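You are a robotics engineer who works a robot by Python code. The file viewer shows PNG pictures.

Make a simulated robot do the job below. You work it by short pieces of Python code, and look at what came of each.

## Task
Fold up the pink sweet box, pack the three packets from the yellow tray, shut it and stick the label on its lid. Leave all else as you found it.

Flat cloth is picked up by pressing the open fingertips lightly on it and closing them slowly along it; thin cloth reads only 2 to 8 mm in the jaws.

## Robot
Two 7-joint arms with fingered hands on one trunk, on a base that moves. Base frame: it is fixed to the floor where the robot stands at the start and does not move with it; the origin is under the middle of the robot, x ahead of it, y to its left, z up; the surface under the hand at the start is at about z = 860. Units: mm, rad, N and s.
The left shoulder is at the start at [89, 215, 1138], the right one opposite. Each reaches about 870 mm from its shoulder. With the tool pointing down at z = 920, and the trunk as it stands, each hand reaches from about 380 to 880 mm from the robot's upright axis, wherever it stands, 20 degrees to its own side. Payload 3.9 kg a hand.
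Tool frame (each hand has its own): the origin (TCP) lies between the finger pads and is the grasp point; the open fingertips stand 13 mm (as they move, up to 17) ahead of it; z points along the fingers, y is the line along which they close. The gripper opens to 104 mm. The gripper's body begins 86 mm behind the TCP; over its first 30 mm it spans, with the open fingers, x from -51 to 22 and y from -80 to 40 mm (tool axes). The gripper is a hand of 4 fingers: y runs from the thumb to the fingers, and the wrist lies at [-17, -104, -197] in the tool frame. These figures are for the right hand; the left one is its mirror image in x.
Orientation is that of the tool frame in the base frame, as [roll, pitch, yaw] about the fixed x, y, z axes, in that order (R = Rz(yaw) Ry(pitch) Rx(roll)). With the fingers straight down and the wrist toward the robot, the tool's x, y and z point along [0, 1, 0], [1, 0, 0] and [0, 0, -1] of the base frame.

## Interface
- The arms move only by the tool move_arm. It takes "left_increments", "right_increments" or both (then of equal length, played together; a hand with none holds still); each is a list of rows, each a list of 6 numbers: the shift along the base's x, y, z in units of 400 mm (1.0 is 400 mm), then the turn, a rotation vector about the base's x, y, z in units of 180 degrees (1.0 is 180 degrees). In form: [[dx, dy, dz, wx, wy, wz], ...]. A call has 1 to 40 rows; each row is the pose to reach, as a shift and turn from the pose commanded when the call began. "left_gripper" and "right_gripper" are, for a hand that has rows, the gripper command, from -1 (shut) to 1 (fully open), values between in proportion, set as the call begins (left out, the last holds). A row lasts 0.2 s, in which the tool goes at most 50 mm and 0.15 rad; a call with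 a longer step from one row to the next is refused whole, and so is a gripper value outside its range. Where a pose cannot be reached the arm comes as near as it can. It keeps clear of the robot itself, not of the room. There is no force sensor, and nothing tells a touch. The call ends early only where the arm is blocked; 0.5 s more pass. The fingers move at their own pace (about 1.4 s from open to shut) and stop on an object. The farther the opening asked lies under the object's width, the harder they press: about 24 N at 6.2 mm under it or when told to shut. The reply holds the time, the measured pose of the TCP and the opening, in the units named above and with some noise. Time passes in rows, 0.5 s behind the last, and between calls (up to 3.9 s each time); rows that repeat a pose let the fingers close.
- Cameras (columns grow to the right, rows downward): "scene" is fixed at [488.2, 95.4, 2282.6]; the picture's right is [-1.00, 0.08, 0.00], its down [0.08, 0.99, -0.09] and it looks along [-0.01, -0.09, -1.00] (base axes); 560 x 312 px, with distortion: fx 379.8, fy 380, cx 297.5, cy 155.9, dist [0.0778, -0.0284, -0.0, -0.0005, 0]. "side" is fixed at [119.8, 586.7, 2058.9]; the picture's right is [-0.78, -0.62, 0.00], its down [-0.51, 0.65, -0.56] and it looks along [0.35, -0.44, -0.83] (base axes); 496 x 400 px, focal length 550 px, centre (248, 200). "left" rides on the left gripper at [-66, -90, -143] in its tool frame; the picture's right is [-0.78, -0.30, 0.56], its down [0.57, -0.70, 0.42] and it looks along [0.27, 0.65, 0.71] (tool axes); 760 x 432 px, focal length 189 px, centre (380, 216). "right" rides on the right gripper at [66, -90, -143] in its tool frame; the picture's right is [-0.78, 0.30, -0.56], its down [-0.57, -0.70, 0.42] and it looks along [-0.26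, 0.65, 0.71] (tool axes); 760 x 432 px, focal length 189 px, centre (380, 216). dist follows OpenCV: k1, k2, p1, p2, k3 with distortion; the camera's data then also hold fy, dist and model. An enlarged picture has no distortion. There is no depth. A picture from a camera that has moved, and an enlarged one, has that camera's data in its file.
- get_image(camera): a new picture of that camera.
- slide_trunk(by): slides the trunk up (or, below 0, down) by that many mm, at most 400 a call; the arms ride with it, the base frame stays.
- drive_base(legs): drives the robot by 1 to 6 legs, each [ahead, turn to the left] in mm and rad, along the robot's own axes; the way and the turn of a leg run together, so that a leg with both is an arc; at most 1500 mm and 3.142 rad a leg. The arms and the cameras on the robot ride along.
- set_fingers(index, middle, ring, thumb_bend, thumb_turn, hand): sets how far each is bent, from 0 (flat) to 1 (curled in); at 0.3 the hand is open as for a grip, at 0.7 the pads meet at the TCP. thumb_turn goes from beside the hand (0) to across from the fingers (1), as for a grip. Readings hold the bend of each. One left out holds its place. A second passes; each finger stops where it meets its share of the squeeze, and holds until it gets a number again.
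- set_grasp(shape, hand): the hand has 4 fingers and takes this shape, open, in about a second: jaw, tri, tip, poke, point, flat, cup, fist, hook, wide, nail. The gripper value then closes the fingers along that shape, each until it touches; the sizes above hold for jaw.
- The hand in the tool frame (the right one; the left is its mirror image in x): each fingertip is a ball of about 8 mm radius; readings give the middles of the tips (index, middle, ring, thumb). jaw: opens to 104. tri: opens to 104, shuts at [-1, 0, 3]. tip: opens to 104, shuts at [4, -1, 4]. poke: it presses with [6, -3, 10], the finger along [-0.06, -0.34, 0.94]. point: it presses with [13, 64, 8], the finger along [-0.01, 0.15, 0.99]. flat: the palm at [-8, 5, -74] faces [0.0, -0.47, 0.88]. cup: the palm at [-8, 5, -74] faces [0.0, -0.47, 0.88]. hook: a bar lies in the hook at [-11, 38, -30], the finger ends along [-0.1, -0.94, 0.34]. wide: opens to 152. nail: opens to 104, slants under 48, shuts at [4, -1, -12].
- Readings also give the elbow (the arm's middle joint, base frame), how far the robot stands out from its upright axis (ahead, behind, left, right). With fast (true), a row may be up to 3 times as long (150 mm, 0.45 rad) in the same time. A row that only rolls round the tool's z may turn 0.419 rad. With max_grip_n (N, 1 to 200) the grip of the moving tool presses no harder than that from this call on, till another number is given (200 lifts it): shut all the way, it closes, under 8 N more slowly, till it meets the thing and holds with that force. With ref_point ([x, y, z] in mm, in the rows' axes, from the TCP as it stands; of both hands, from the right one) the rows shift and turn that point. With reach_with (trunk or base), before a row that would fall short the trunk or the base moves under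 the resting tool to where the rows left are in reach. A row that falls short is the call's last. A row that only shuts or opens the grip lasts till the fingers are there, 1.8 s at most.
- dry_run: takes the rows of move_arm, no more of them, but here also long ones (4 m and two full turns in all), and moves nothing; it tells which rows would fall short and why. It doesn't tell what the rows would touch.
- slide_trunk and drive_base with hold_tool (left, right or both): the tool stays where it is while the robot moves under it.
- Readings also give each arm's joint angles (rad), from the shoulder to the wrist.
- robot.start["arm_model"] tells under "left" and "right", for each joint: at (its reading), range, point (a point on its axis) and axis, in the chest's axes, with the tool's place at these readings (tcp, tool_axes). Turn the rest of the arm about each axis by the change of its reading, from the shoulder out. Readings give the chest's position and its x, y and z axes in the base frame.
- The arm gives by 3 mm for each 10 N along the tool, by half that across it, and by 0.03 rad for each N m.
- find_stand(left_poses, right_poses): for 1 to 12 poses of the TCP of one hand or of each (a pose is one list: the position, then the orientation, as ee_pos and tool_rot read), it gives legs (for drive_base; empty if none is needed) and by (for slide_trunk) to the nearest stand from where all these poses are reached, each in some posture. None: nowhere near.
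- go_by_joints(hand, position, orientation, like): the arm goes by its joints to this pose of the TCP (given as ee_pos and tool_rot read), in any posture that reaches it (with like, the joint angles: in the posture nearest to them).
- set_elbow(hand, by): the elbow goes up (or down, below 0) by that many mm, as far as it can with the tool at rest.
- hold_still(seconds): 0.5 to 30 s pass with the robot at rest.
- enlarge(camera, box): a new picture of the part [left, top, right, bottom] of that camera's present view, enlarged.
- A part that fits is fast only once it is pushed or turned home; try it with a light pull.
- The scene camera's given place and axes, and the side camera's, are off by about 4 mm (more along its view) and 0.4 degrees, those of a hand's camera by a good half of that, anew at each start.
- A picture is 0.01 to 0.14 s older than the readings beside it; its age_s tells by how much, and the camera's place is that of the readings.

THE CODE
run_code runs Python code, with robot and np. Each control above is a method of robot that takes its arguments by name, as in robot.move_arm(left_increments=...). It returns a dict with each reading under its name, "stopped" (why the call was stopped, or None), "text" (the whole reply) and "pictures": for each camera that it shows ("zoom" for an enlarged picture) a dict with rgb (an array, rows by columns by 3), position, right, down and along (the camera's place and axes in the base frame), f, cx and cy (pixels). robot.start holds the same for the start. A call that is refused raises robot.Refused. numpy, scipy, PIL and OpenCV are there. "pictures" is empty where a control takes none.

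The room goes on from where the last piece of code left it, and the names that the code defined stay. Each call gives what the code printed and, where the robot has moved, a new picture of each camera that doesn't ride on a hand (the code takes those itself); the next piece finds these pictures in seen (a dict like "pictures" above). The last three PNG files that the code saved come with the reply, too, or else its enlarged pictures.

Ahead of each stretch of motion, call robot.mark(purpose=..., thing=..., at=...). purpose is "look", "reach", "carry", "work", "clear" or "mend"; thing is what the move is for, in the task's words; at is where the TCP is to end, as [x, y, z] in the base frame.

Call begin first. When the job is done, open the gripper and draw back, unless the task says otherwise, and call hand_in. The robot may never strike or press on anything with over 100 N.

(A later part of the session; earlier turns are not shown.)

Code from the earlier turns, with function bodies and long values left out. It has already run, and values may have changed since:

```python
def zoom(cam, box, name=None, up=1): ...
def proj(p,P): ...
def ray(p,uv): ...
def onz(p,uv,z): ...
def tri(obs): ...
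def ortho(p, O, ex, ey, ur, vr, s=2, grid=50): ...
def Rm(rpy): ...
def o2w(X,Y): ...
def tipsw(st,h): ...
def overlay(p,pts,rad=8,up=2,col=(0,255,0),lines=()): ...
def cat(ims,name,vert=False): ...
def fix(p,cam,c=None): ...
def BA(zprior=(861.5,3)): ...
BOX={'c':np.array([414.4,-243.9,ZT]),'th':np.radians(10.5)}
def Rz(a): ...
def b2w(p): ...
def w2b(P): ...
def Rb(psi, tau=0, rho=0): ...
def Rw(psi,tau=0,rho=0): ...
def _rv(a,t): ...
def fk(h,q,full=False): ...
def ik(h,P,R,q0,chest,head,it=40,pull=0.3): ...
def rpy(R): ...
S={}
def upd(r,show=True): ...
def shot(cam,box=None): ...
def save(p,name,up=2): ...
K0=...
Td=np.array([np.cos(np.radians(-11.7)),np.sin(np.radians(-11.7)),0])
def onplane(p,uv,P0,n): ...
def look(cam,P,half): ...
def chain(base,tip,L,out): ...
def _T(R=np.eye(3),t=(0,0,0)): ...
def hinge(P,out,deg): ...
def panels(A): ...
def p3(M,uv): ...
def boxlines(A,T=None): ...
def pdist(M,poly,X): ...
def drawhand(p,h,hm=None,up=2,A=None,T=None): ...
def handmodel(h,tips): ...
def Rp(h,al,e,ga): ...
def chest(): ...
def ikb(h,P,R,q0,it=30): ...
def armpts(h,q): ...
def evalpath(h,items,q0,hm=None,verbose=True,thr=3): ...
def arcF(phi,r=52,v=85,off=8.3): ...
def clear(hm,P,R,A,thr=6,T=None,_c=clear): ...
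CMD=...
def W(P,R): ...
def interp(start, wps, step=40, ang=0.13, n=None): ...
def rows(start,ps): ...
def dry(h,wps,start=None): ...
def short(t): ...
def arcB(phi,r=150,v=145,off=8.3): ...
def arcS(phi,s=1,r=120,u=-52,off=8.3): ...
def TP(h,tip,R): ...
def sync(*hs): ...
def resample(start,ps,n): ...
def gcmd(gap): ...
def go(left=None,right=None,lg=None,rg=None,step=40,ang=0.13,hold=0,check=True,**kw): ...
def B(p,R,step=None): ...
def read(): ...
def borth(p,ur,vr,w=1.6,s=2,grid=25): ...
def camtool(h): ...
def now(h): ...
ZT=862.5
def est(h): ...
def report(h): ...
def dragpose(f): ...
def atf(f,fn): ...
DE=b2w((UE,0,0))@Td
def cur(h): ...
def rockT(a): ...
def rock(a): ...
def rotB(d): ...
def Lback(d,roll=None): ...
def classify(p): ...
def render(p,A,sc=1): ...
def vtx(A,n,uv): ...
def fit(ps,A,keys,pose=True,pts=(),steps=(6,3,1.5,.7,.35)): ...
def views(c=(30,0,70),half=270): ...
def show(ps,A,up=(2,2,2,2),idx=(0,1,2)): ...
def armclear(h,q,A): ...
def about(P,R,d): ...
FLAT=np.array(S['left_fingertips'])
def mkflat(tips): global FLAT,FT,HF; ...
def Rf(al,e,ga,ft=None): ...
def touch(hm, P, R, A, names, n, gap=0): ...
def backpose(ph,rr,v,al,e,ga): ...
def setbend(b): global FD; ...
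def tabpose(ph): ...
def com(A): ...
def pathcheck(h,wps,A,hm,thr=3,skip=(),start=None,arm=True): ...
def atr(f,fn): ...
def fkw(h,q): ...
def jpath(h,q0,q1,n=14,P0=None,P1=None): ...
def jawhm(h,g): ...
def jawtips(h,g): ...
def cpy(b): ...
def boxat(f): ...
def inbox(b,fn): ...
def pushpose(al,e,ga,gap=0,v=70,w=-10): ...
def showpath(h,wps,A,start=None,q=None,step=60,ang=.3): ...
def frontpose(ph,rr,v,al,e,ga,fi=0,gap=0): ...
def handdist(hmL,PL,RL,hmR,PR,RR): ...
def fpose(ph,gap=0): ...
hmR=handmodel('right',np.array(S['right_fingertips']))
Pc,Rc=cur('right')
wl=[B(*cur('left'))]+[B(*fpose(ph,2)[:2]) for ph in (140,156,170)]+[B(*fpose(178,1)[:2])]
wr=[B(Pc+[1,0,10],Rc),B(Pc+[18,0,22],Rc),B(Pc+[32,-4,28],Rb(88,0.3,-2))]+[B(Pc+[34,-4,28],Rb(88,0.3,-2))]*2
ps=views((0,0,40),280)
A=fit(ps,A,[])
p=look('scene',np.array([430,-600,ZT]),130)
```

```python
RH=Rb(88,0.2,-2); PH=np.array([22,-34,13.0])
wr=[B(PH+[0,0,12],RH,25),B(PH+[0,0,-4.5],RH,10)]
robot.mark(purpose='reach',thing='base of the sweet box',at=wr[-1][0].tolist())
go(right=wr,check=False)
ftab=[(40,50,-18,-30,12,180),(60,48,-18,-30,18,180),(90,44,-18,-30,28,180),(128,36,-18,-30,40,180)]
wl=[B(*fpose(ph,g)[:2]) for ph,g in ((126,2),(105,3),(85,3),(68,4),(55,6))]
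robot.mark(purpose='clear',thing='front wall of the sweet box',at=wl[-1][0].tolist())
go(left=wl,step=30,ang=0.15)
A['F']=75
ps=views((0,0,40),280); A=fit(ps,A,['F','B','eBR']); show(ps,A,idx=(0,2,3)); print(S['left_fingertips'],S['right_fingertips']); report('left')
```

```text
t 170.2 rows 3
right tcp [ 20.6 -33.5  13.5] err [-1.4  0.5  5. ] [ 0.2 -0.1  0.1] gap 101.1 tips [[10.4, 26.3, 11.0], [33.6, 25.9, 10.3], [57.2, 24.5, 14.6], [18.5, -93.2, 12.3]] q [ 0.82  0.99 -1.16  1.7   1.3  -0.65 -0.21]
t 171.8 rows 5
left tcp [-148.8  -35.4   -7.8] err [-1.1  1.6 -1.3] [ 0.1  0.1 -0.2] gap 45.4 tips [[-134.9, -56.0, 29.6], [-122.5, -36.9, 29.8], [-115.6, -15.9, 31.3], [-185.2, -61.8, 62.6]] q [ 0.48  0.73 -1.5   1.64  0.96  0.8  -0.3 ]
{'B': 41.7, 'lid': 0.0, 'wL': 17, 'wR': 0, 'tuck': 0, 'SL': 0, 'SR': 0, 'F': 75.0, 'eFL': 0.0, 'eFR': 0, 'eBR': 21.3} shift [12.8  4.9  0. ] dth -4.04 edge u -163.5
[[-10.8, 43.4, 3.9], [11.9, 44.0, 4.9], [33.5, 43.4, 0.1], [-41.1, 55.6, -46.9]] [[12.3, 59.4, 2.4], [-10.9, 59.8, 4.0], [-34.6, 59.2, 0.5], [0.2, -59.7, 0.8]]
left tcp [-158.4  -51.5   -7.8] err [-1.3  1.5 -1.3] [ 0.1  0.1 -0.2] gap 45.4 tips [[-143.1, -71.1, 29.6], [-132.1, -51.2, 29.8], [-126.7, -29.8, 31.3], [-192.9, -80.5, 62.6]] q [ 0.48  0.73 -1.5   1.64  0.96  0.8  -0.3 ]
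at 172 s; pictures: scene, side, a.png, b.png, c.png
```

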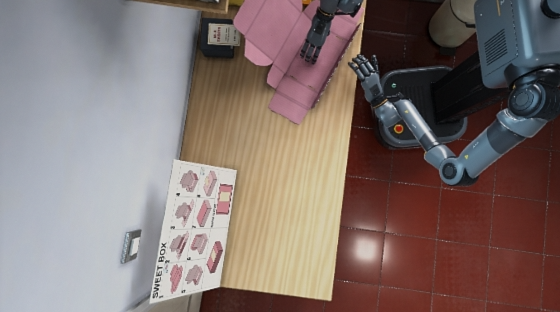

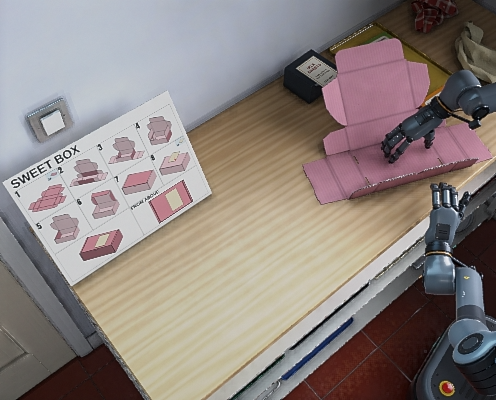

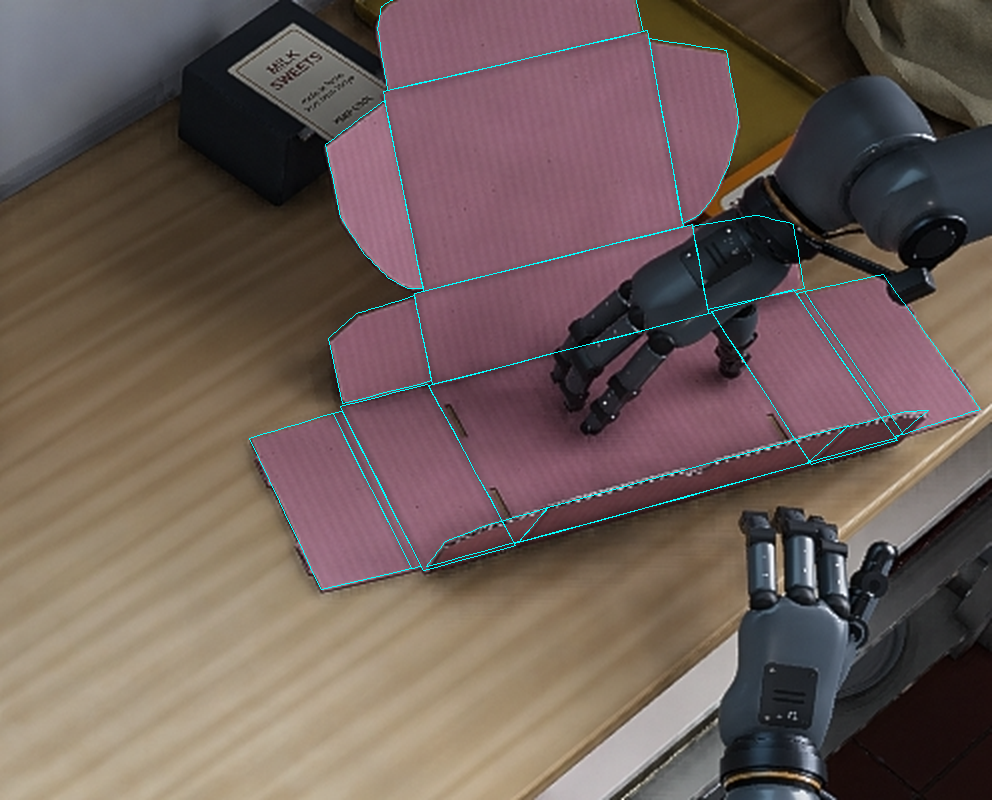

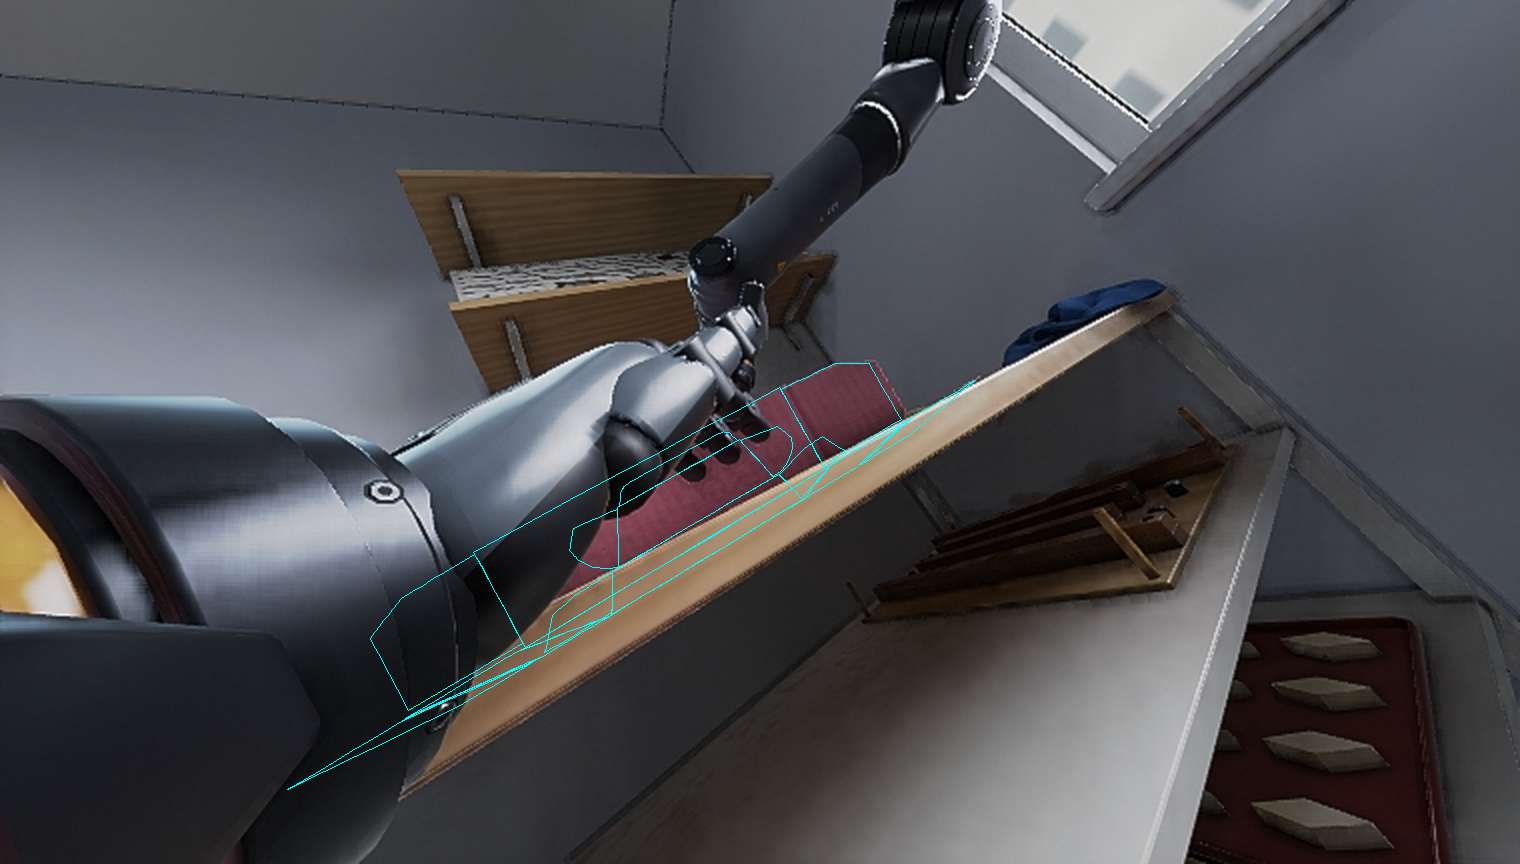

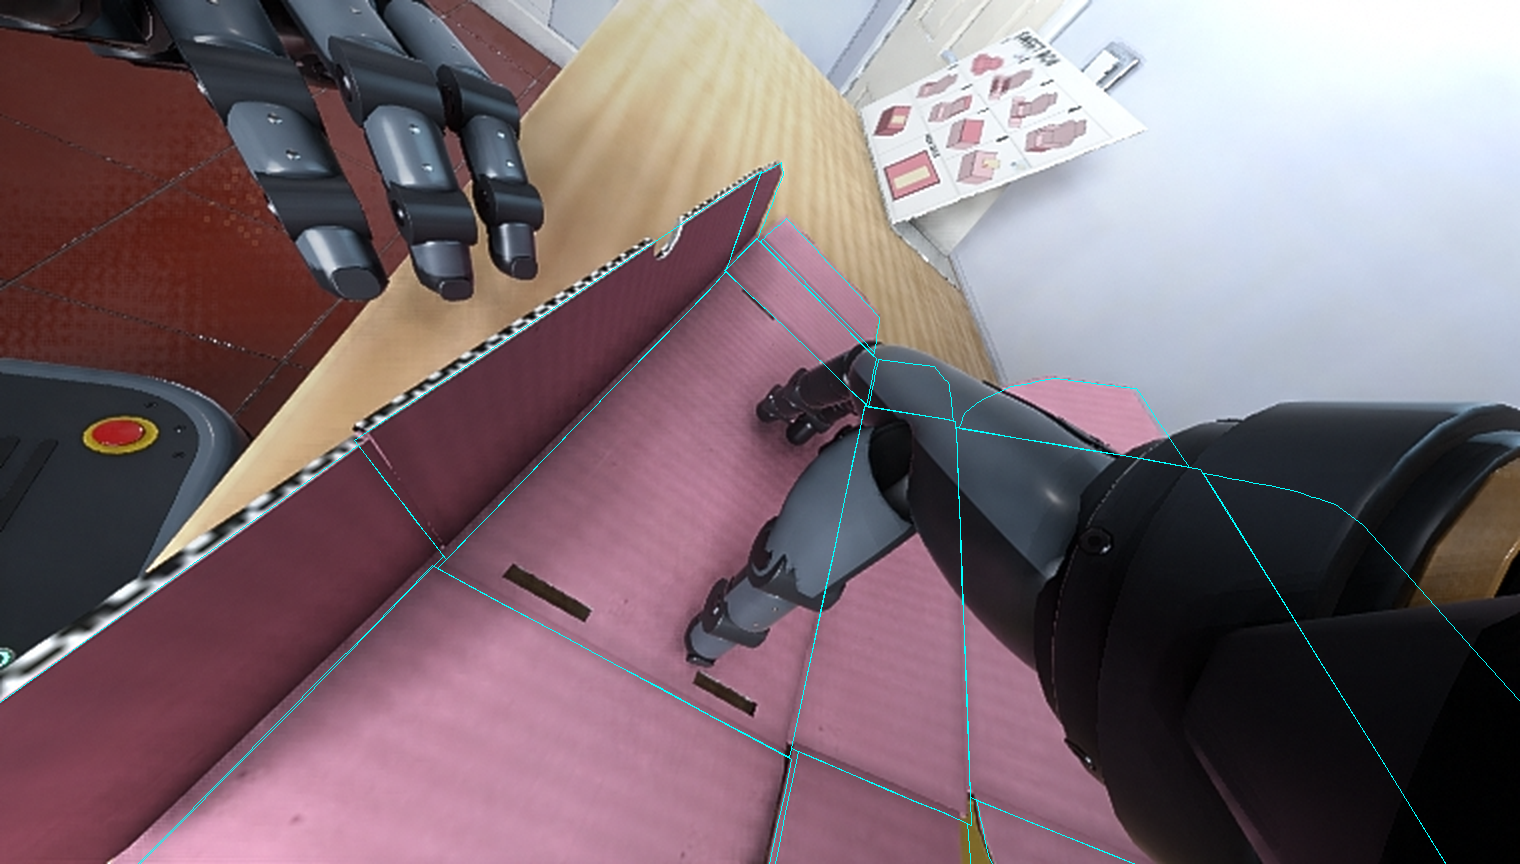

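```python
ps=views((0,0,40),280); A=fit(ps,A,['F','B','eBR']); print(BOX,np.degrees(BOX['th']))
def Fpt(ph,r,v): p=np.radians(ph); return np.array([-73.5-r*np.cos(p),v,1+r*np.sin(p)])
RG=Rb(0,90-A['F']); PG=Fpt(A['F'],42,35)
Pl,Rl=cur('left'); Pc,Rc=cur('right')
hov=PG-RG[:,2]*62
wl=[B(Pl+[-10,20,70],Rb(-18,45)),B(hov,RG)]
wr=[B(Pc+[0,0,30],Rc,20),B((0,-130,115),Rb(65,10)),B((-90,-200,120),Rb(45,25))]
print(short(dry('left',wl))); showpath('left',wl,A); pathcheck('left',wl,A,HF['left'],thr=10)
pathcheck('right',wr,A,jawhm('right',104),thr=10,skip=('base','table'))
pl=interp(CMD['left'],wl); pr=interp(CMD['right'],wr); n=max(len(pl),len(pr)); pl=resample(CMD['left'],pl,n); pr=resample(CMD['right'],pr,n)
print([handdist(HF['left'],*a,jawhm('right',104),*b) for a,b in zip(pl,pr)])
print(clear(jawhm('left',104),hov,RG,A,15),clear(jawhm('left',45),PG,RG,A,15))
```

```text
{'B': 41.7, 'lid': 0.0, 'wL': 17, 'wR': 0, 'tuck': 0, 'SL': 0, 'SR': 0, 'F': 75.0, 'eFL': 0.0, 'eFR': 0, 'eBR': 21.7} shift [ 0.2 -0.4  0. ] dth 0.0 edge u -163.5
{'c': array([ 371.33, -403.93,  862.5 ]), 'th': np.float64(-0.5899212871740833)} -33.8
every row is in reach
[-162.  -43.   28.] 0 0.54 [ 0.32  0.85 -1.22  1.98  1.24  0.39 -0.61] 233.0
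[-167.  -33.   63.] 0 0.32 [ 0.64  1.04 -1.31  2.2   2.24  0.43 -1.3 ] 244.0
[-145.  -10.   76.] 0 0.19 [ 1.24  1.01 -1.73  2.19  2.67  0.67 -1.22] 231.0
[-123.   12.   89.] 46 0.0 [ 2.04  0.61 -2.35  2.11  2.86  0.83 -0.55] 228.0
[-100.   35.  101.] 137 0.0 [ 2.43 -0.11 -2.57  2.02  2.86  0.81  0.39] 210.0
left clear: {} | every row is in reach
right clear: {} | every row is in reach
[(108, 'ring3', 'index1'), (107, 'ring3', 'index1'), (107, 'ring3', 'index1'), (112, 'ring3', 'index2'), (113, 'middle3', 'index2'), (117, 'index3', 'index3'), (101, 'th3', 'index1'), (94, 'th3', 'index2'), (105, 'th3', 'index3'), (132, 'th3', 'index3')]
{} {}
at 172 s; pictures: scene, side, 619_zoom.png, 621_zoom.png
```

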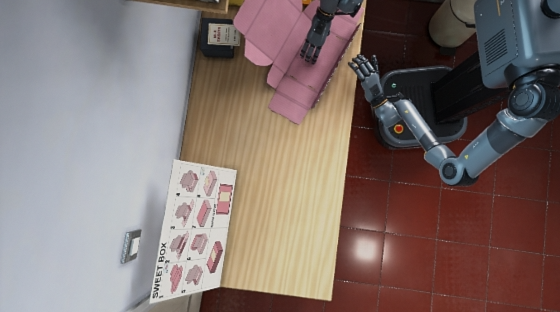

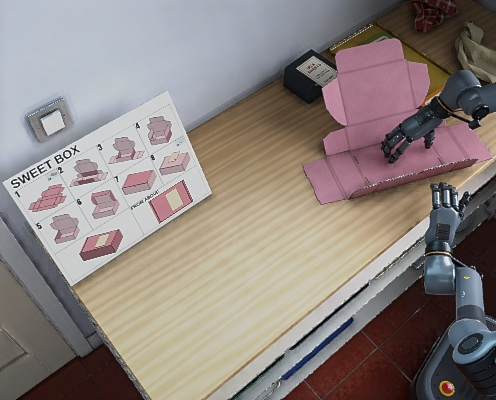

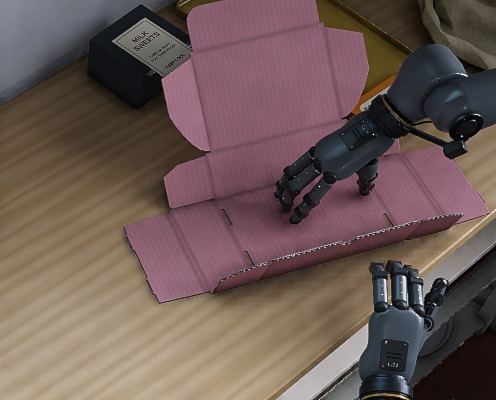

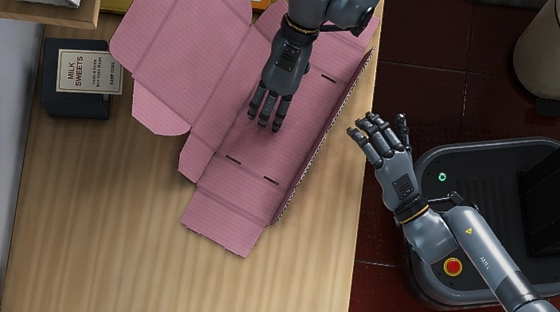

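```python
q0=np.array(S['left_joint angles'])
q1,e,m,el=ikb('left',hov,RG,np.array([0.4,0.8,-0.9,1.9,0.7,-0.8,-0.4]),60); print(q1.round(2),e,m)
wl=jpath('left',q0,q1,10,CMD['left'][0],b2w(hov)); wl[-1]=B(hov,RG)
for P,R in wl: print(w2b(P).round(),(w2b(P)+(Rz(-BOX['th'])@R)@FLAT[2]).round(),clear(HF['left'],w2b(P),Rz(-BOX['th'])@R,A,15))
print(dry('left',wl))
```

```text
[ 0.33  0.43 -0.76  2.02  0.2  -1.06  0.44] 3.991740698467616e-13 0.4969323468553122
[-143.  -80.    1.] [-106.  -62.   38.] {'ring3-F': 13.4}
[-131.  -99.    9.] [-90. -84.  43.] {'middle2-F': 10.0, 'middle3-F': 7.0, 'ring1-F': 14.6, 'ring2-F': 0.2, 'ring3-F': -3.3, 'middle2-eFR': 14.7, 'middle3-eFR': 9.0}
[-120. -109.   17.] [-76. -97.  49.] {'index2-F': 13.7, 'middle2-F': -6.3, 'middle3-F': -5.5, 'ring1-F': 4.3, 'ring2-F': -6.6, 'ring3-F': -2.2, 'index2-eFR': 8.0, 'index3-eFR': 4.0, 'middle2-eFR': -5.9, 'middle3-eFR': -7.6, 'ring2-eFR': 12.3, 'ring3-eFR': 9.6}
[-109. -111.   26.] [ -63. -100.   55.] {'index2-F': 10.2, 'index3-F': 12.3, 'middle1-F': 13.8, 'middle2-F': 1.2, 'middle3-F': 3.5, 'ring1-F': 11.1, 'ring2-F': 9.0, 'ring3-F': 13.2, 'index2-eFR': -2.3, 'index3-eFR': -8.2, 'middle2-eFR': 1.7, 'middle3-eFR': 3.3}
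[-100. -104.   36.] [-52. -94.  61.] {'index2-F': 10.8, 'index3-F': 12.7, 'index2-eFR': 6.3, 'index3-eFR': 5.6}
[-92. -89.  47.] [-43. -77.  68.] {}
[-87. -66.  59.] [-37. -51.  77.] {}
[-86. -37.  72.] [-36. -17.  87.] {}
[-90.  -3.  86.] [-43.  24.  99.] {}
[-100.   35.  101.] [-58.  69. 111.] {}
every row is in reach
left fingertips at the last pose, as now bent (base frame): [[336.0, -350.0, 971.0], [349.0, -332.0, 971.0], [360.0, -313.0, 975.0], [318.0, -375.0, 1023.0]]
at 172 s; pictures: scene, side
```

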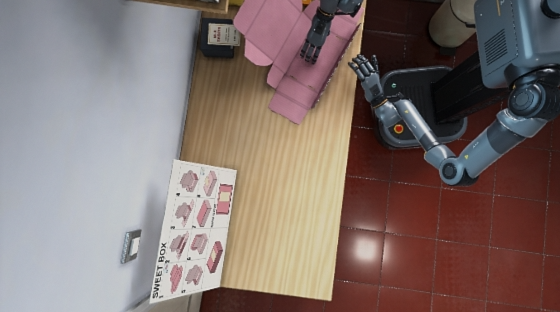

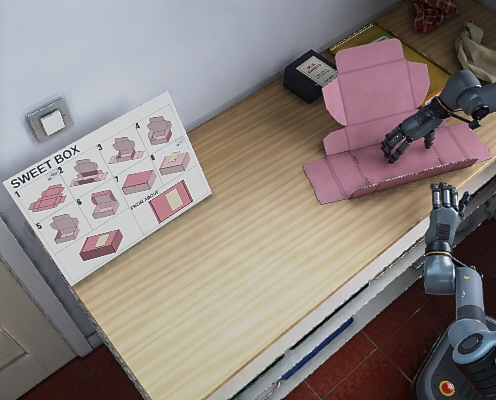

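```python
wl=jpath('left',q0,q1,10,CMD['left'][0],b2w(hov)); wl[-1]=B(hov,RG)
wl=[(P+Rz(BOX['th'])@(np.array([-32,45,32])*np.sin(np.pi*((i+1)/10)**0.75)),R) for i,(P,R) in enumerate(wl)]
print([clear(HF['left'],w2b(P),Rz(-BOX['th'])@R,A,12) for P,R in wl]); print(short(dry('left',wl)))
pl=interp(CMD['left'],wl,45,.15); pr=interp(CMD['right'],wr,45,.15); n=max(len(pl),len(pr)); pl=resample(CMD['left'],pl,n); pr=resample(CMD['right'],pr,n)
dd=[handdist(HF['left'],*a,jawhm('right',104),*b)[0] for a,b in zip(pl,pr)]; print(dd)
if min(dd)>25:
    robot.mark(purpose='reach',thing='front wall of the sweet box',at=b2w(PG).tolist())
    go(left=wl,right=wr,rg=None,step=45,ang=.15,check=False)
    upd(robot.set_grasp(shape='jaw',hand='left'),False); report('left')
    ps=views((0,0,40),280); A=fit(ps,A,['F','B','eBR']); show(ps,A,idx=(0,2,3))
```

```text
[{}, {}, {'ring3-F': 11.9}, {}, {}, {}, {}, {}, {}, {}]
every row is in reach
[108, 105, 97, 83, 69, 59, 61, 71, 64, 72, 98, 132]
t 175.4 rows 12
left tcp [-101.4   37.5   99.7] err [-1.   2.5 -1.8] [ 0.1  0.  -0.1] gap 45.1 tips [[-58.5, 26.6, 107.1], [-57.6, 49.3, 106.3], [-59.4, 70.9, 110.8], [-59.9, -3.8, 159.3]] q [ 0.26  0.32 -0.68  2.01  0.18 -1.1   0.31]
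right tcp [ -91.9 -200.8  121.3] err [-1.9 -0.8  1.3] [ 0.1 -0.   0.2] gap 101.4 tips [[-61.9, -153.3, 144.3], [-44.7, -168.9, 143.0], [-29.4, -187.1, 145.9], [-129.9, -238.8, 95.3]] q [-0.55  1.22 -0.37  2.5  -0.44 -0.65  1.35]
left tcp [-101.4   37.4   99.7] err [-1.   2.4 -1.7] [ 0.1  0.  -0.1] gap 96.8 tips [[-44.3, 25.5, 112.0], [-43.6, 48.3, 111.6], [-45.0, 72.2, 113.8], [-151.5, 28.2, 82.4]] q [ 0.26  0.32 -0.68  2.01  0.18 -1.1   0.31]
{'B': 41.4, 'lid': 0.0, 'wL': 17, 'wR': 0, 'tuck': 0, 'SL': 0, 'SR': 0, 'F': 76.9, 'eFL': 0.0, 'eFR': 0, 'eBR': 4.8} shift [-4.   1.7  0. ] dth -1.5 edge u -160.5
at 177 s; pictures: scene, side, a.png, b.png, c.png
```

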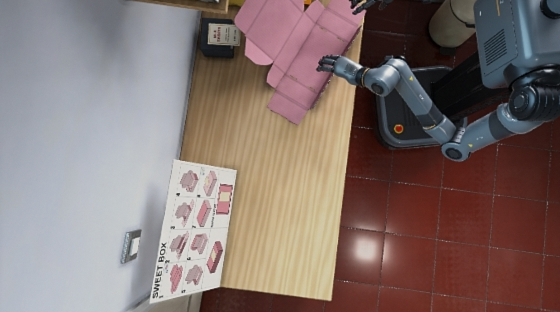

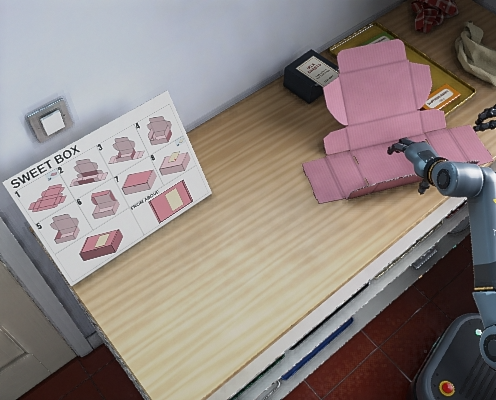

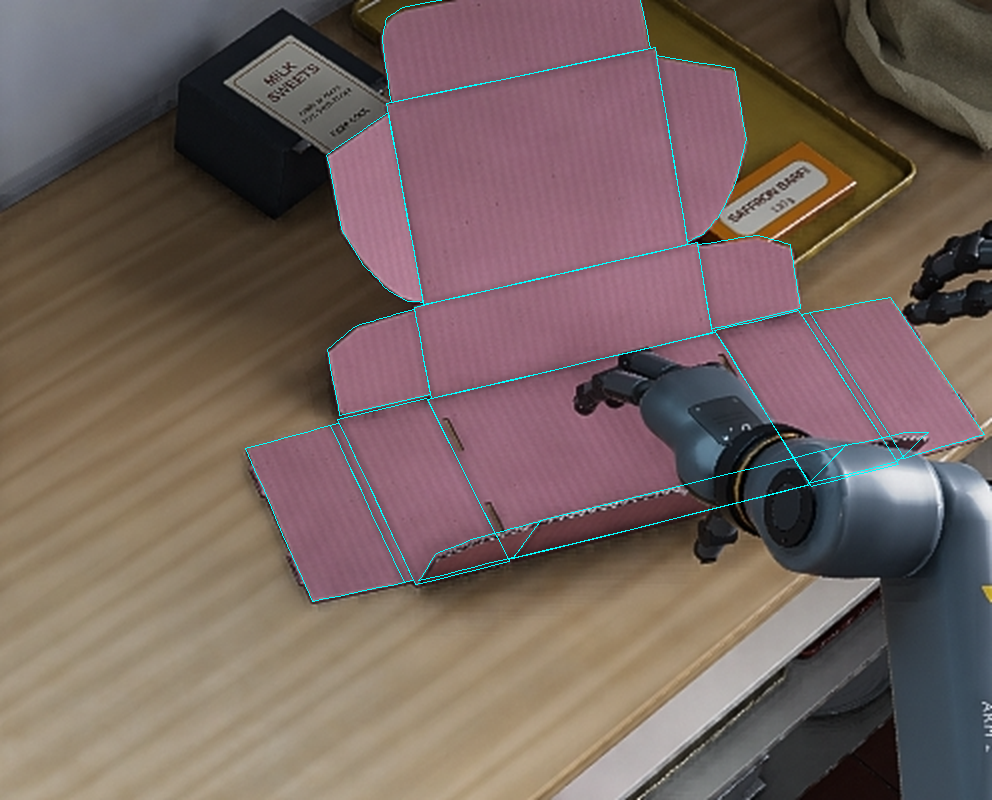

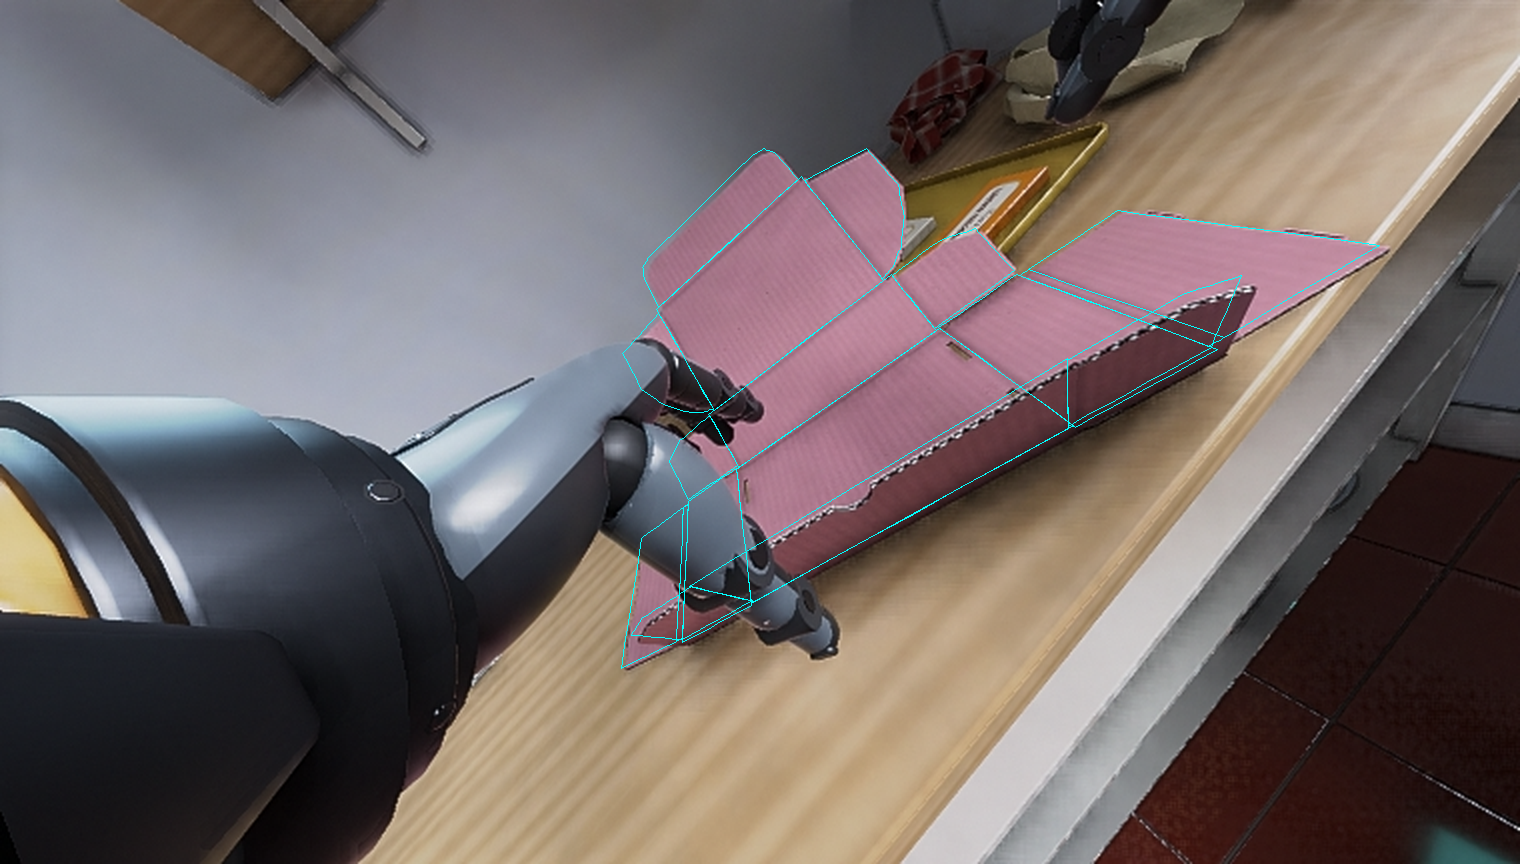

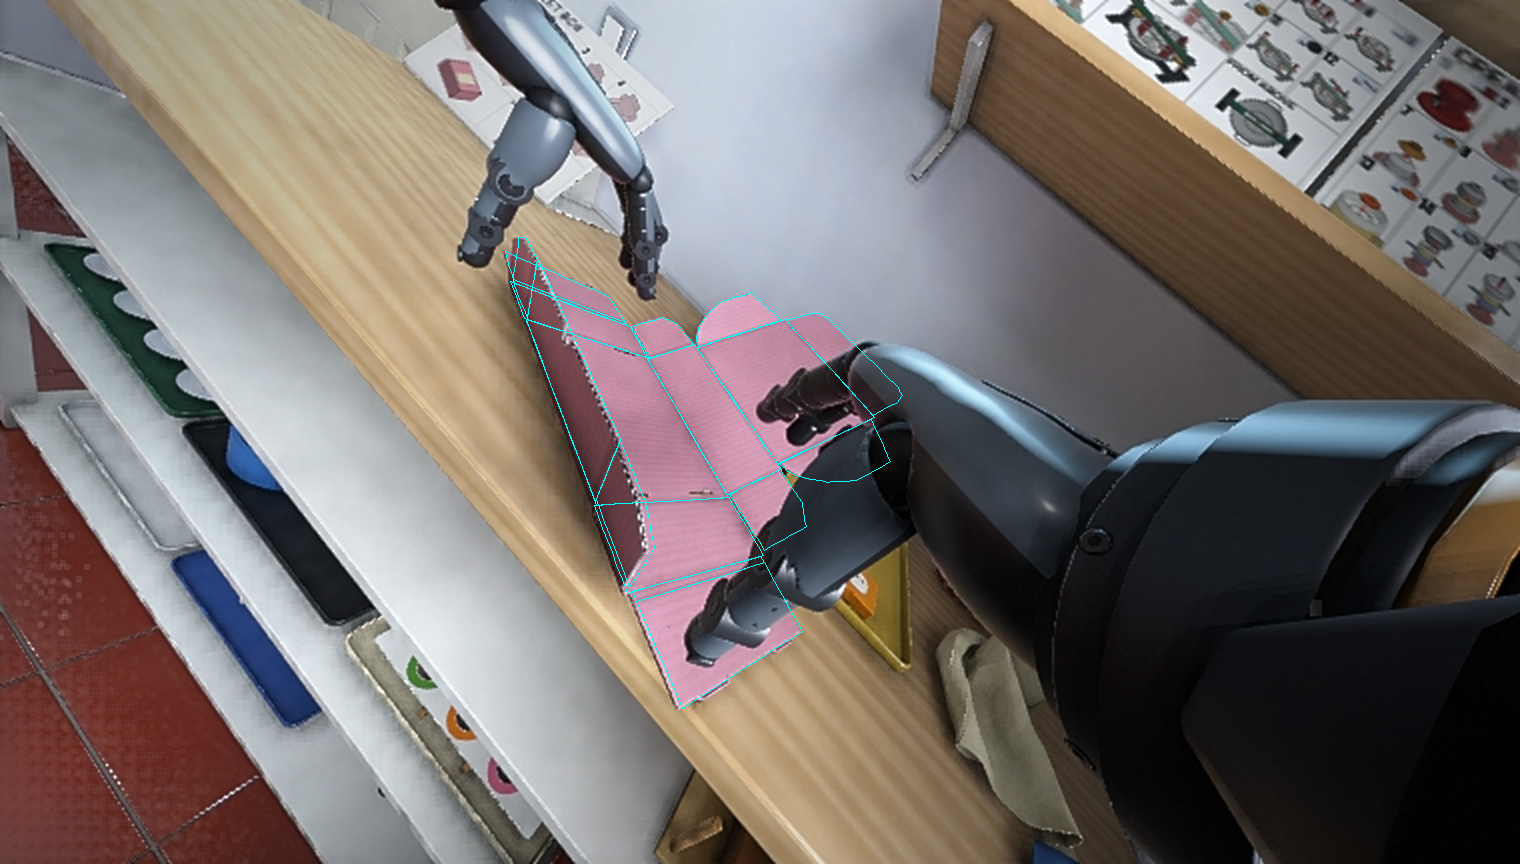

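```python
A['F']=72
Tl_=np.array([-Td[1],Td[0],0])
BOXT={'c':Td*(DE+40)+Tl_*(-305)+[0,0,ZT],'th':np.radians(-11.7)}; BOXT['c'][2]=ZT; print(BOXT,Td)
def mir(P,R): M=np.diag([1,-1,1.]); return M@np.array(P,float),M@R@np.diag([-1,1,1.])
def Bframe(b): p=np.radians(b); return np.array([np.cos(p),0,np.sin(p)]),np.array([np.sin(p),0,-np.cos(p)])
def Bgrip(b,r=64,v=-98,dl=32):
    a,y=Bframe(b); d=np.radians(dl); z=np.array([0,1.,0])*np.cos(d)-a*np.sin(d); return np.array([73.5,v,1])+a*r,np.stack([np.cross(y,z),y,z],1)
JL=jawtips('left',104)
KL={'holdF':(np.array([-86,35,41.]),Rb(0,18)),'fe0':((-110,165,35),Rb(-60,50)),'fe1':((-40,85,35),Rb(-100,50)),'be0':((100,165,30),Rb(-108,58)),'be1':((20,85,35),Rb(-80,50)),
 's0':(np.array([-55,230,-12])-Rb(-65,80)@JL[2],Rb(-65,80)),'s1':(np.array([0,124,120])-Rb(-90,45)@JL[1],Rb(-90,45)),'s2':((-10,112,38),Rb(-90,0))}
KR={k:mir(*v) for k,v in KL.items() if k!='holdF'}; KR['B41']=Bgrip(41); KR['B85']=Bgrip(85)
seeds={'left':[np.array([-0.3,0.6,-0.3,1.9,1.5,-1.0,-1.0]),np.array([0.3,0.6,-0.7,2.0,0.3,-1.0,0.3])],'right':[np.array([-0.3,0.6,-0.3,1.9,1.5,-1.0,-1.0]),np.array([0.0,1.2,-0.8,2.2,0.2,-1.0,1.0])]}
ch0,hd0=chest(); print(ch0,hd0)
def evalstand(dd,dl,dz,hd,verbose=False):
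    ch=ch0+Td*dd+Tl_*dl+[0,0,dz]; out={}
    for h,K in(('left',KL),('right',KR)):
        for k,(P,R) in K.items():
            Pw,Rw_=inbox(BOXT,lambda:W(np.array(P,float),R)); best=None
            for s in seeds[h]:
                q,e,m,el=ik(h,Pw,Rw_,s,ch,hd,it=30); sc=min(m,-q[5]-0.1)-e/20
                if best is None or sc>best[0]: best=(sc,q)
            out[h[0]+k]=round(float(best[0]),2)
            if verbose: print(h,k,round(best[0],2),best[1].round(2))
    return out
for a in [(0,0,0,hd0),(0,0,80,hd0),(-70,0,0,hd0),(0,40,0,np.radians(-11.7)),(-60,40,0,np.radians(-11.7)),(0,40,70,np.radians(-11.7))]: print(np.round(a,2),evalstand(*a))
```

```text
{'c': array([ 253.46, -363.96,  862.5 ]), 'th': np.float64(-0.20420352248333654)} [ 0.98 -0.2   0.  ]
[-234.2 -309.3 1268.3] 0.00889976502150082
[0.   0.   0.   0.01] {'lholdF': 0.42, 'lfe0': 0.59, 'lfe1': 0.41, 'lbe0': -6.44, 'lbe1': 0.69, 'ls0': -2.7, 'ls1': 0.46, 'ls2': 0.75, 'rfe0': 0.32, 'rfe1': 0.56, 'rbe0': -1.59, 'rbe1': 0.78, 'rs0': 0.14, 'rs1': 0.59, 'rs2': 0.41, 'rB41': 0.92, 'rB85': 0.51}
[ 0.    0.   80.    0.01] {'lholdF': 0.63, 'lfe0': 0.74, 'lfe1': 0.31, 'lbe0': -8.48, 'lbe1': 0.55, 'ls0': -5.9, 'ls1': 0.41, 'ls2': 0.92, 'rfe0': 0.53, 'rfe1': 0.52, 'rbe0': -3.97, 'rbe1': 0.73, 'rs0': -3.92, 'rs1': 0.57, 'rs2': 0.58, 'rB41': 0.91, 'rB85': 0.53}
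[-70.     0.     0.     0.01] {'lholdF': 0.56, 'lfe0': 0.78, 'lfe1': 0.25, 'lbe0': -9.26, 'lbe1': 0.58, 'ls0': -3.45, 'ls1': 0.36, 'ls2': 0.79, 'rfe0': 0.45, 'rfe1': 0.5, 'rbe0': -4.82, 'rbe1': 0.76, 'rs0': 0.1, 'rs1': 0.54, 'rs2': 0.67, 'rB41': 0.85, 'rB85': 0.66}
[ 0.  40.   0.  -0.2] {'lholdF': 0.39, 'lfe0': 0.44, 'lfe1': 0.52, 'lbe0': -3.89, 'lbe1': 0.71, 'ls0': 0.05, 'ls1': 0.56, 'ls2': 0.56, 'rfe0': 0.42, 'rfe1': 0.49, 'rbe0': -3.71, 'rbe1': 0.73, 'rs0': 0.08, 'rs1': 0.52, 'rs2': 0.56, 'rB41': 0.82, 'rB85': 0.66}
[-60.   40.    0.   -0.2] {'lholdF': 0.47, 'lfe0': 0.57, 'lfe1': 0.44, 'lbe0': -6.35, 'lbe1': 0.74, 'ls0': -1.54, 'ls1': 0.51, 'ls2': 0.8, 'rfe0': 0.56, 'rfe1': 0.43, 'rbe0': -6.08, 'rbe1': 0.69, 'rs0': -1.89, 'rs1': 0.48, 'rs2': 0.79, 'rB41': 0.74, 'rB85': 0.75}
[ 0.  40.  70.  -0.2] {'lholdF': 0.57, 'lfe0': 0.68, 'lfe1': 0.46, 'lbe0': -5.95, 'lbe1': 0.66, 'ls0': -4.26, 'ls1': 0.53, 'ls2': 0.71, 'rfe0': 0.67, 'rfe1': 0.44, 'rbe0': -5.69, 'rbe1': 0.68, 'rs0': -3.82, 'rs1': 0.5, 'rs2': 0.71, 'rB41': 0.88, 'rB85': 0.66}
at 177 s; pictures: none, as the robot has not moved
```

```python
def earpose(h,ear,e,R,g,A,fi=0,rr=46,hh=34,gap=0):
    s=1 if ear[-1]=='L' else -1; A_=dict(A); A_[ear]=e; M,poly=panels(A_)[ear]
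    uu=(-73.5-hh) if ear[1]=='F' else 73.5+hh
    C=p3(M,(uu,s*(112+rr)))[0]; n=-M[:3,2]
    P=C+n*9-R@jawtips(h,g)[fi]
    return touch(jawhm(h,g),P,R,A_,[ear],n,gap),R,A_
def minclear(h,g,P,R,A_,skip,thr=8):
    c=clear(jawhm(h,g),P,R,A_,thr); return {k:v for k,v in c.items() if k.split('-')[1] not in skip}
AT=dict(A,B=82,eBR=0,eFR=72)
def reach(h,P,R,q=None):
    best=None
    for s in (seeds[h] if q is None else [q]):
        q_,e,m,el=ikb(h,P,R,s,30); sc=min(m,-q_[5]-0.1)-e/20
        if best is None or sc>best[0]: best=(round(float(sc),2),q_)
    return best
def job():
  for g in (0,50):
    for psi,tau,rho in [(-20,0,-35),(-40,0,-35),(-40,20,-25),(-60,25,-20),(-75,35,-10),(-60,35,0),(-75,45,0)]:
        o=[]
        for e in (0,45,90,135):
            R=Rb(psi,tau,rho); P,R,A_=earpose('left','eBL',e,R,g,AT); c=clear(jawhm('left',g),P,R,A_,0.3)
            o.append((e,reach('left',P,R)[0],[k.split('-')[0] for k in c if k.endswith('eBL')],minclear('left',g,P,R,A_,['eBL'],5)))
        print(g,psi,tau,rho,o)
inbox(BOXT,job)
```

```text
0 -20 0 -35 [(0, 0.93, ['th2'], {}), (45, 0.88, ['th3'], {}), (90, 0.77, ['index3'], {'index1-wL': -5.7, 'palm-wL': -2.9}), (135, 0.77, ['index2'], {'index1-wL': -1.8, 'middle1-wL': -10.9, 'palm-wL': -15.4})]
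0 -40 0 -35 [(0, 0.74, ['th2'], {}), (45, 0.77, ['index3'], {}), (90, 0.81, ['index2'], {'index1-wL': -11.5, 'middle1-wL': 2.6, 'palm-wL': -14.4}), (135, 0.84, ['middle1'], {'middle1-B': 0.7, 'middle2-B': 3.7, 'ring1-B': 1.1, 'ring2-B': 0.7, 'index1-lid': 3.7, 'middle1-lid': 4.7, 'index1-wL': -2.0, 'middle1-wL': -11.4, 'middle2-wL': 2.2, 'palm-wL': -14.1})]
0 -40 20 -25 [(0, 0.84, ['th2'], {}), (45, 0.87, ['index3'], {}), (90, 0.75, ['index3'], {}), (135, 0.75, ['ring2'], {'ring1-B': 2.9, 'ring2-B': 0.3, 'ring3-B': 2.2, 'middle1-wL': -1.2, 'ring1-wL': -5.7, 'ring2-wL': 1.0, 'palm-wL': -11.0})]
0 -60 25 -20 [(0, 0.85, ['th2'], {}), (45, 0.92, ['index3'], {}), (90, 0.9, ['index2', 'index3'], {'middle1-wL': -4.0, 'palm-wL': -1.7}), (135, 0.86, ['ring2'], {'ring1-B': 0.3, 'ring2-B': 0.8, 'ring3-B': 3.5, 'middle1-wL': 4.6, 'ring1-wL': -11.7, 'ring2-wL': -5.9, 'palm-wL': -15.0})]
0 -75 35 -10 [(0, 0.61, ['index2'], {}), (45, 0.7, ['index2'], {}), (90, 0.79, ['index3'], {'ring1-wL': -3.4, 'ring2-wL': -1.3, 'palm-wL': 0.2}), (135, 0.85, ['ring2'], {'ring2-B': 4.9, 'ring1-wL': -6.6, 'ring2-wL': -0.3, 'palm-wL': -11.9})]
0 -60 35 0 [(0, 0.84, ['th2'], {}), (45, 0.86, ['index2'], {}), (90, 0.81, ['index2', 'index3'], {'ring1-wL': 4.4}), (135, 0.79, ['ring2'], {'ring1-wL': 4.0, 'ring2-wL': 3.9})]
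0 -75 45 0 [(0, 0.56, ['index2'], {}), (45, 0.66, ['index2'], {}), (90, 0.75, ['index3'], {'ring1-wL': 2.0, 'ring2-wL': 3.5}), (135, 0.81, ['ring3'], {'ring1-wL': 4.1, 'palm-wL': 2.3})]
50 -20 0 -35 [(0, 0.93, ['th3'], {'ring3-table': -3.2}), (45, 0.8, ['index3'], {}), (90, 0.69, ['index3'], {}), (135, 0.69, ['index2'], {'middle1-wL': 2.3})]
50 -40 0 -35 [(0, 0.74, ['index3'], {'ring3-table': 4.6}), (45, 0.77, ['index3'], {}), (90, 0.81, ['index3'], {'index1-wL': 3.5, 'palm-wL': 3.1}), (135, 0.84, ['middle1'], {'middle1-B': 1.2, 'middle2-B': 2.7, 'ring2-B': 1.1, 'ring3-B': 3.0, 'middle1-wL': -11.6, 'middle2-wL': 1.7, 'palm-wL': -11.7})]
50 -40 20 -25 [(0, 0.9, ['index3'], {'th3-stL': 3.1, 'th3-IL': 0.5, 'th3-table': 2.3}), (45, 0.83, ['index3'], {}), (90, 0.71, ['index3'], {}), (135, 0.71, ['index2'], {'ring2-B': 1.8, 'ring3-B': 3.7})]
50 -60 25 -20 [(0, 0.84, ['index2', 'index3'], {'th3-IL': -4.6, 'th3-table': -2.8}), (45, 0.9, ['index3'], {'th3-IL': 0.3, 'th3-table': 2.1}), (90, 0.92, ['index3'], {'th3-SL': 3.0, 'th3-table': 4.8}), (135, 0.86, ['ring2'], {'ring2-B': 0.0, 'ring3-B': 1.9, 'ring1-wL': -1.3, 'ring2-wL': 1.0, 'th3-SL': 3.3})]
50 -75 35 -10 [(0, 0.56, ['index2'], {'th2-IL': -0.7, 'th3-IL': -1.1, 'th2-table': -1.2, 'th3-table': -8.3}), (45, 0.66, ['index3'], {'th3-stL': 4.9, 'th2-IL': 2.5, 'th3-IL': -8.9, 'th2-table': 4.3, 'th3-table': -7.5}), (90, 0.75, ['index3'], {'th3-SL': -6.6, 'th3-stL': -1.4, 'th3-IL': 2.7, 'th3-table': -4.8}), (135, 0.81, ['ring2', 'ring3'], {'ring2-B': 1.7, 'ring3-B': 3.5, 'ring1-wL': -4.0, 'ring2-wL': -2.3, 'th3-SL': -5.7, 'th3-table': -3.9})]
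50 -60 35 0 [(0, 0.89, ['index2'], {'th2-IL': -2.9, 'th3-IL': -5.0, 'th2-table': -1.1, 'th3-table': -8.3}), (45, 0.87, ['index2'], {'th2-IL': 3.2, 'th3-IL': -8.5, 'th3-table': -6.7}), (90, 0.84, ['index3'], {'th3-SL': -5.5, 'th3-stL': 0.9, 'th3-table': -3.7}), (135, 0.81, ['ring3'], {'ring2-B': 3.4, 'ring3-B': 1.6, 'ring1-wL': 2.1, 'ring2-wL': 2.7, 'th3-SL': -5.7, 'th3-table': -3.9})]
50 -75 45 0 [(0, 0.15, ['index2'], {'th1-IL': 3.9, 'th2-IL': 4.1, 'th1-table': 1.9, 'th2-table': -10.5, 'th3-table': -8.3}), (45, 0.6, ['index2'], {'th3-stL': 3.4, 'th2-IL': -9.0, 'th3-IL': -8.6, 'th2-table': -7.2, 'th3-table': -8.3}), (90, 0.7, ['index3'], {'th2-SL': -4.1, 'th3-SL': -8.9, 'th2-stL': -6.2, 'th3-stL': -7.0, 'th2-IL': -5.8, 'th3-IL': -3.6, 'th2-table': -4.4, 'th3-table': -8.3}), (135, 0.76, ['ring3'], {'ring3-B': 3.9, 'ring1-wL': 2.4, 'ring2-wL': 3.9, 'th2-SL': -5.4, 'th3-SL': -8.5, 'th2-stL': 4.7, 'th2-table': -3.6, 'th3-table': -8.3})]
at 177 s; pictures: none, as the robot has not moved
```

```python
RG=Rb(0,90-A['F']-2); PG=Fpt(A['F'],42,35)+[1.5,-2,1]
robot.mark(purpose='reach',thing='front wall of the sweet box',at=b2w(PG).tolist())
go(left=[B(PG,RG,20)],lg=0,hold=3,check=False)
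print(S['left_fingertips'],S['left_bend'])
ps=views((0,0,40),280); A=fit(ps,A,['F','B']); show(ps,A,idx=(0,2,3)); report('left')
```

```text
t 179.1 rows 7
left tcp [-87.   34.5  41.9] err [-2.   1.5 -0.1] [ 0.2  0.2 -0.1] gap 59.5 tips [[-65.2, 25.0, 44.4], [-63.7, 45.8, 43.6], [-61.2, 65.7, 47.5], [-141.3, 34.8, 24.9]] q [ 0.22  0.31 -0.71  1.86  0.17 -0.9   0.27]
[[-9.5, 21.6, 3.5], [11.3, 22.8, 4.7], [31.2, 26.2, 1.7], [0.1, -56.9, 1.5]] [0.59, 0.58, 0.56, 0.34, 0.98]
{'B': 41.4, 'lid': 0.0, 'wL': 17, 'wR': 0, 'tuck': 0, 'SL': 0, 'SR': 0, 'F': 77.6, 'eFL': 0.0, 'eFR': 0, 'eBR': 4.8} shift [-0.5 -0.4  0. ] dth 0.0 edge u -159.9
left tcp [-86.4  35.   41.8] err [-1.9  1.5 -0.2] [ 0.2  0.2 -0.1] gap 59.5 tips [[-64.7, 25.4, 44.3], [-63.1, 46.2, 43.5], [-60.7, 66.1, 47.4], [-140.7, 35.2, 24.8]] q [ 0.22  0.31 -0.71  1.86  0.17 -0.9   0.27]
at 180 s; pictures: scene, side, a.png, b.png, c.png
```

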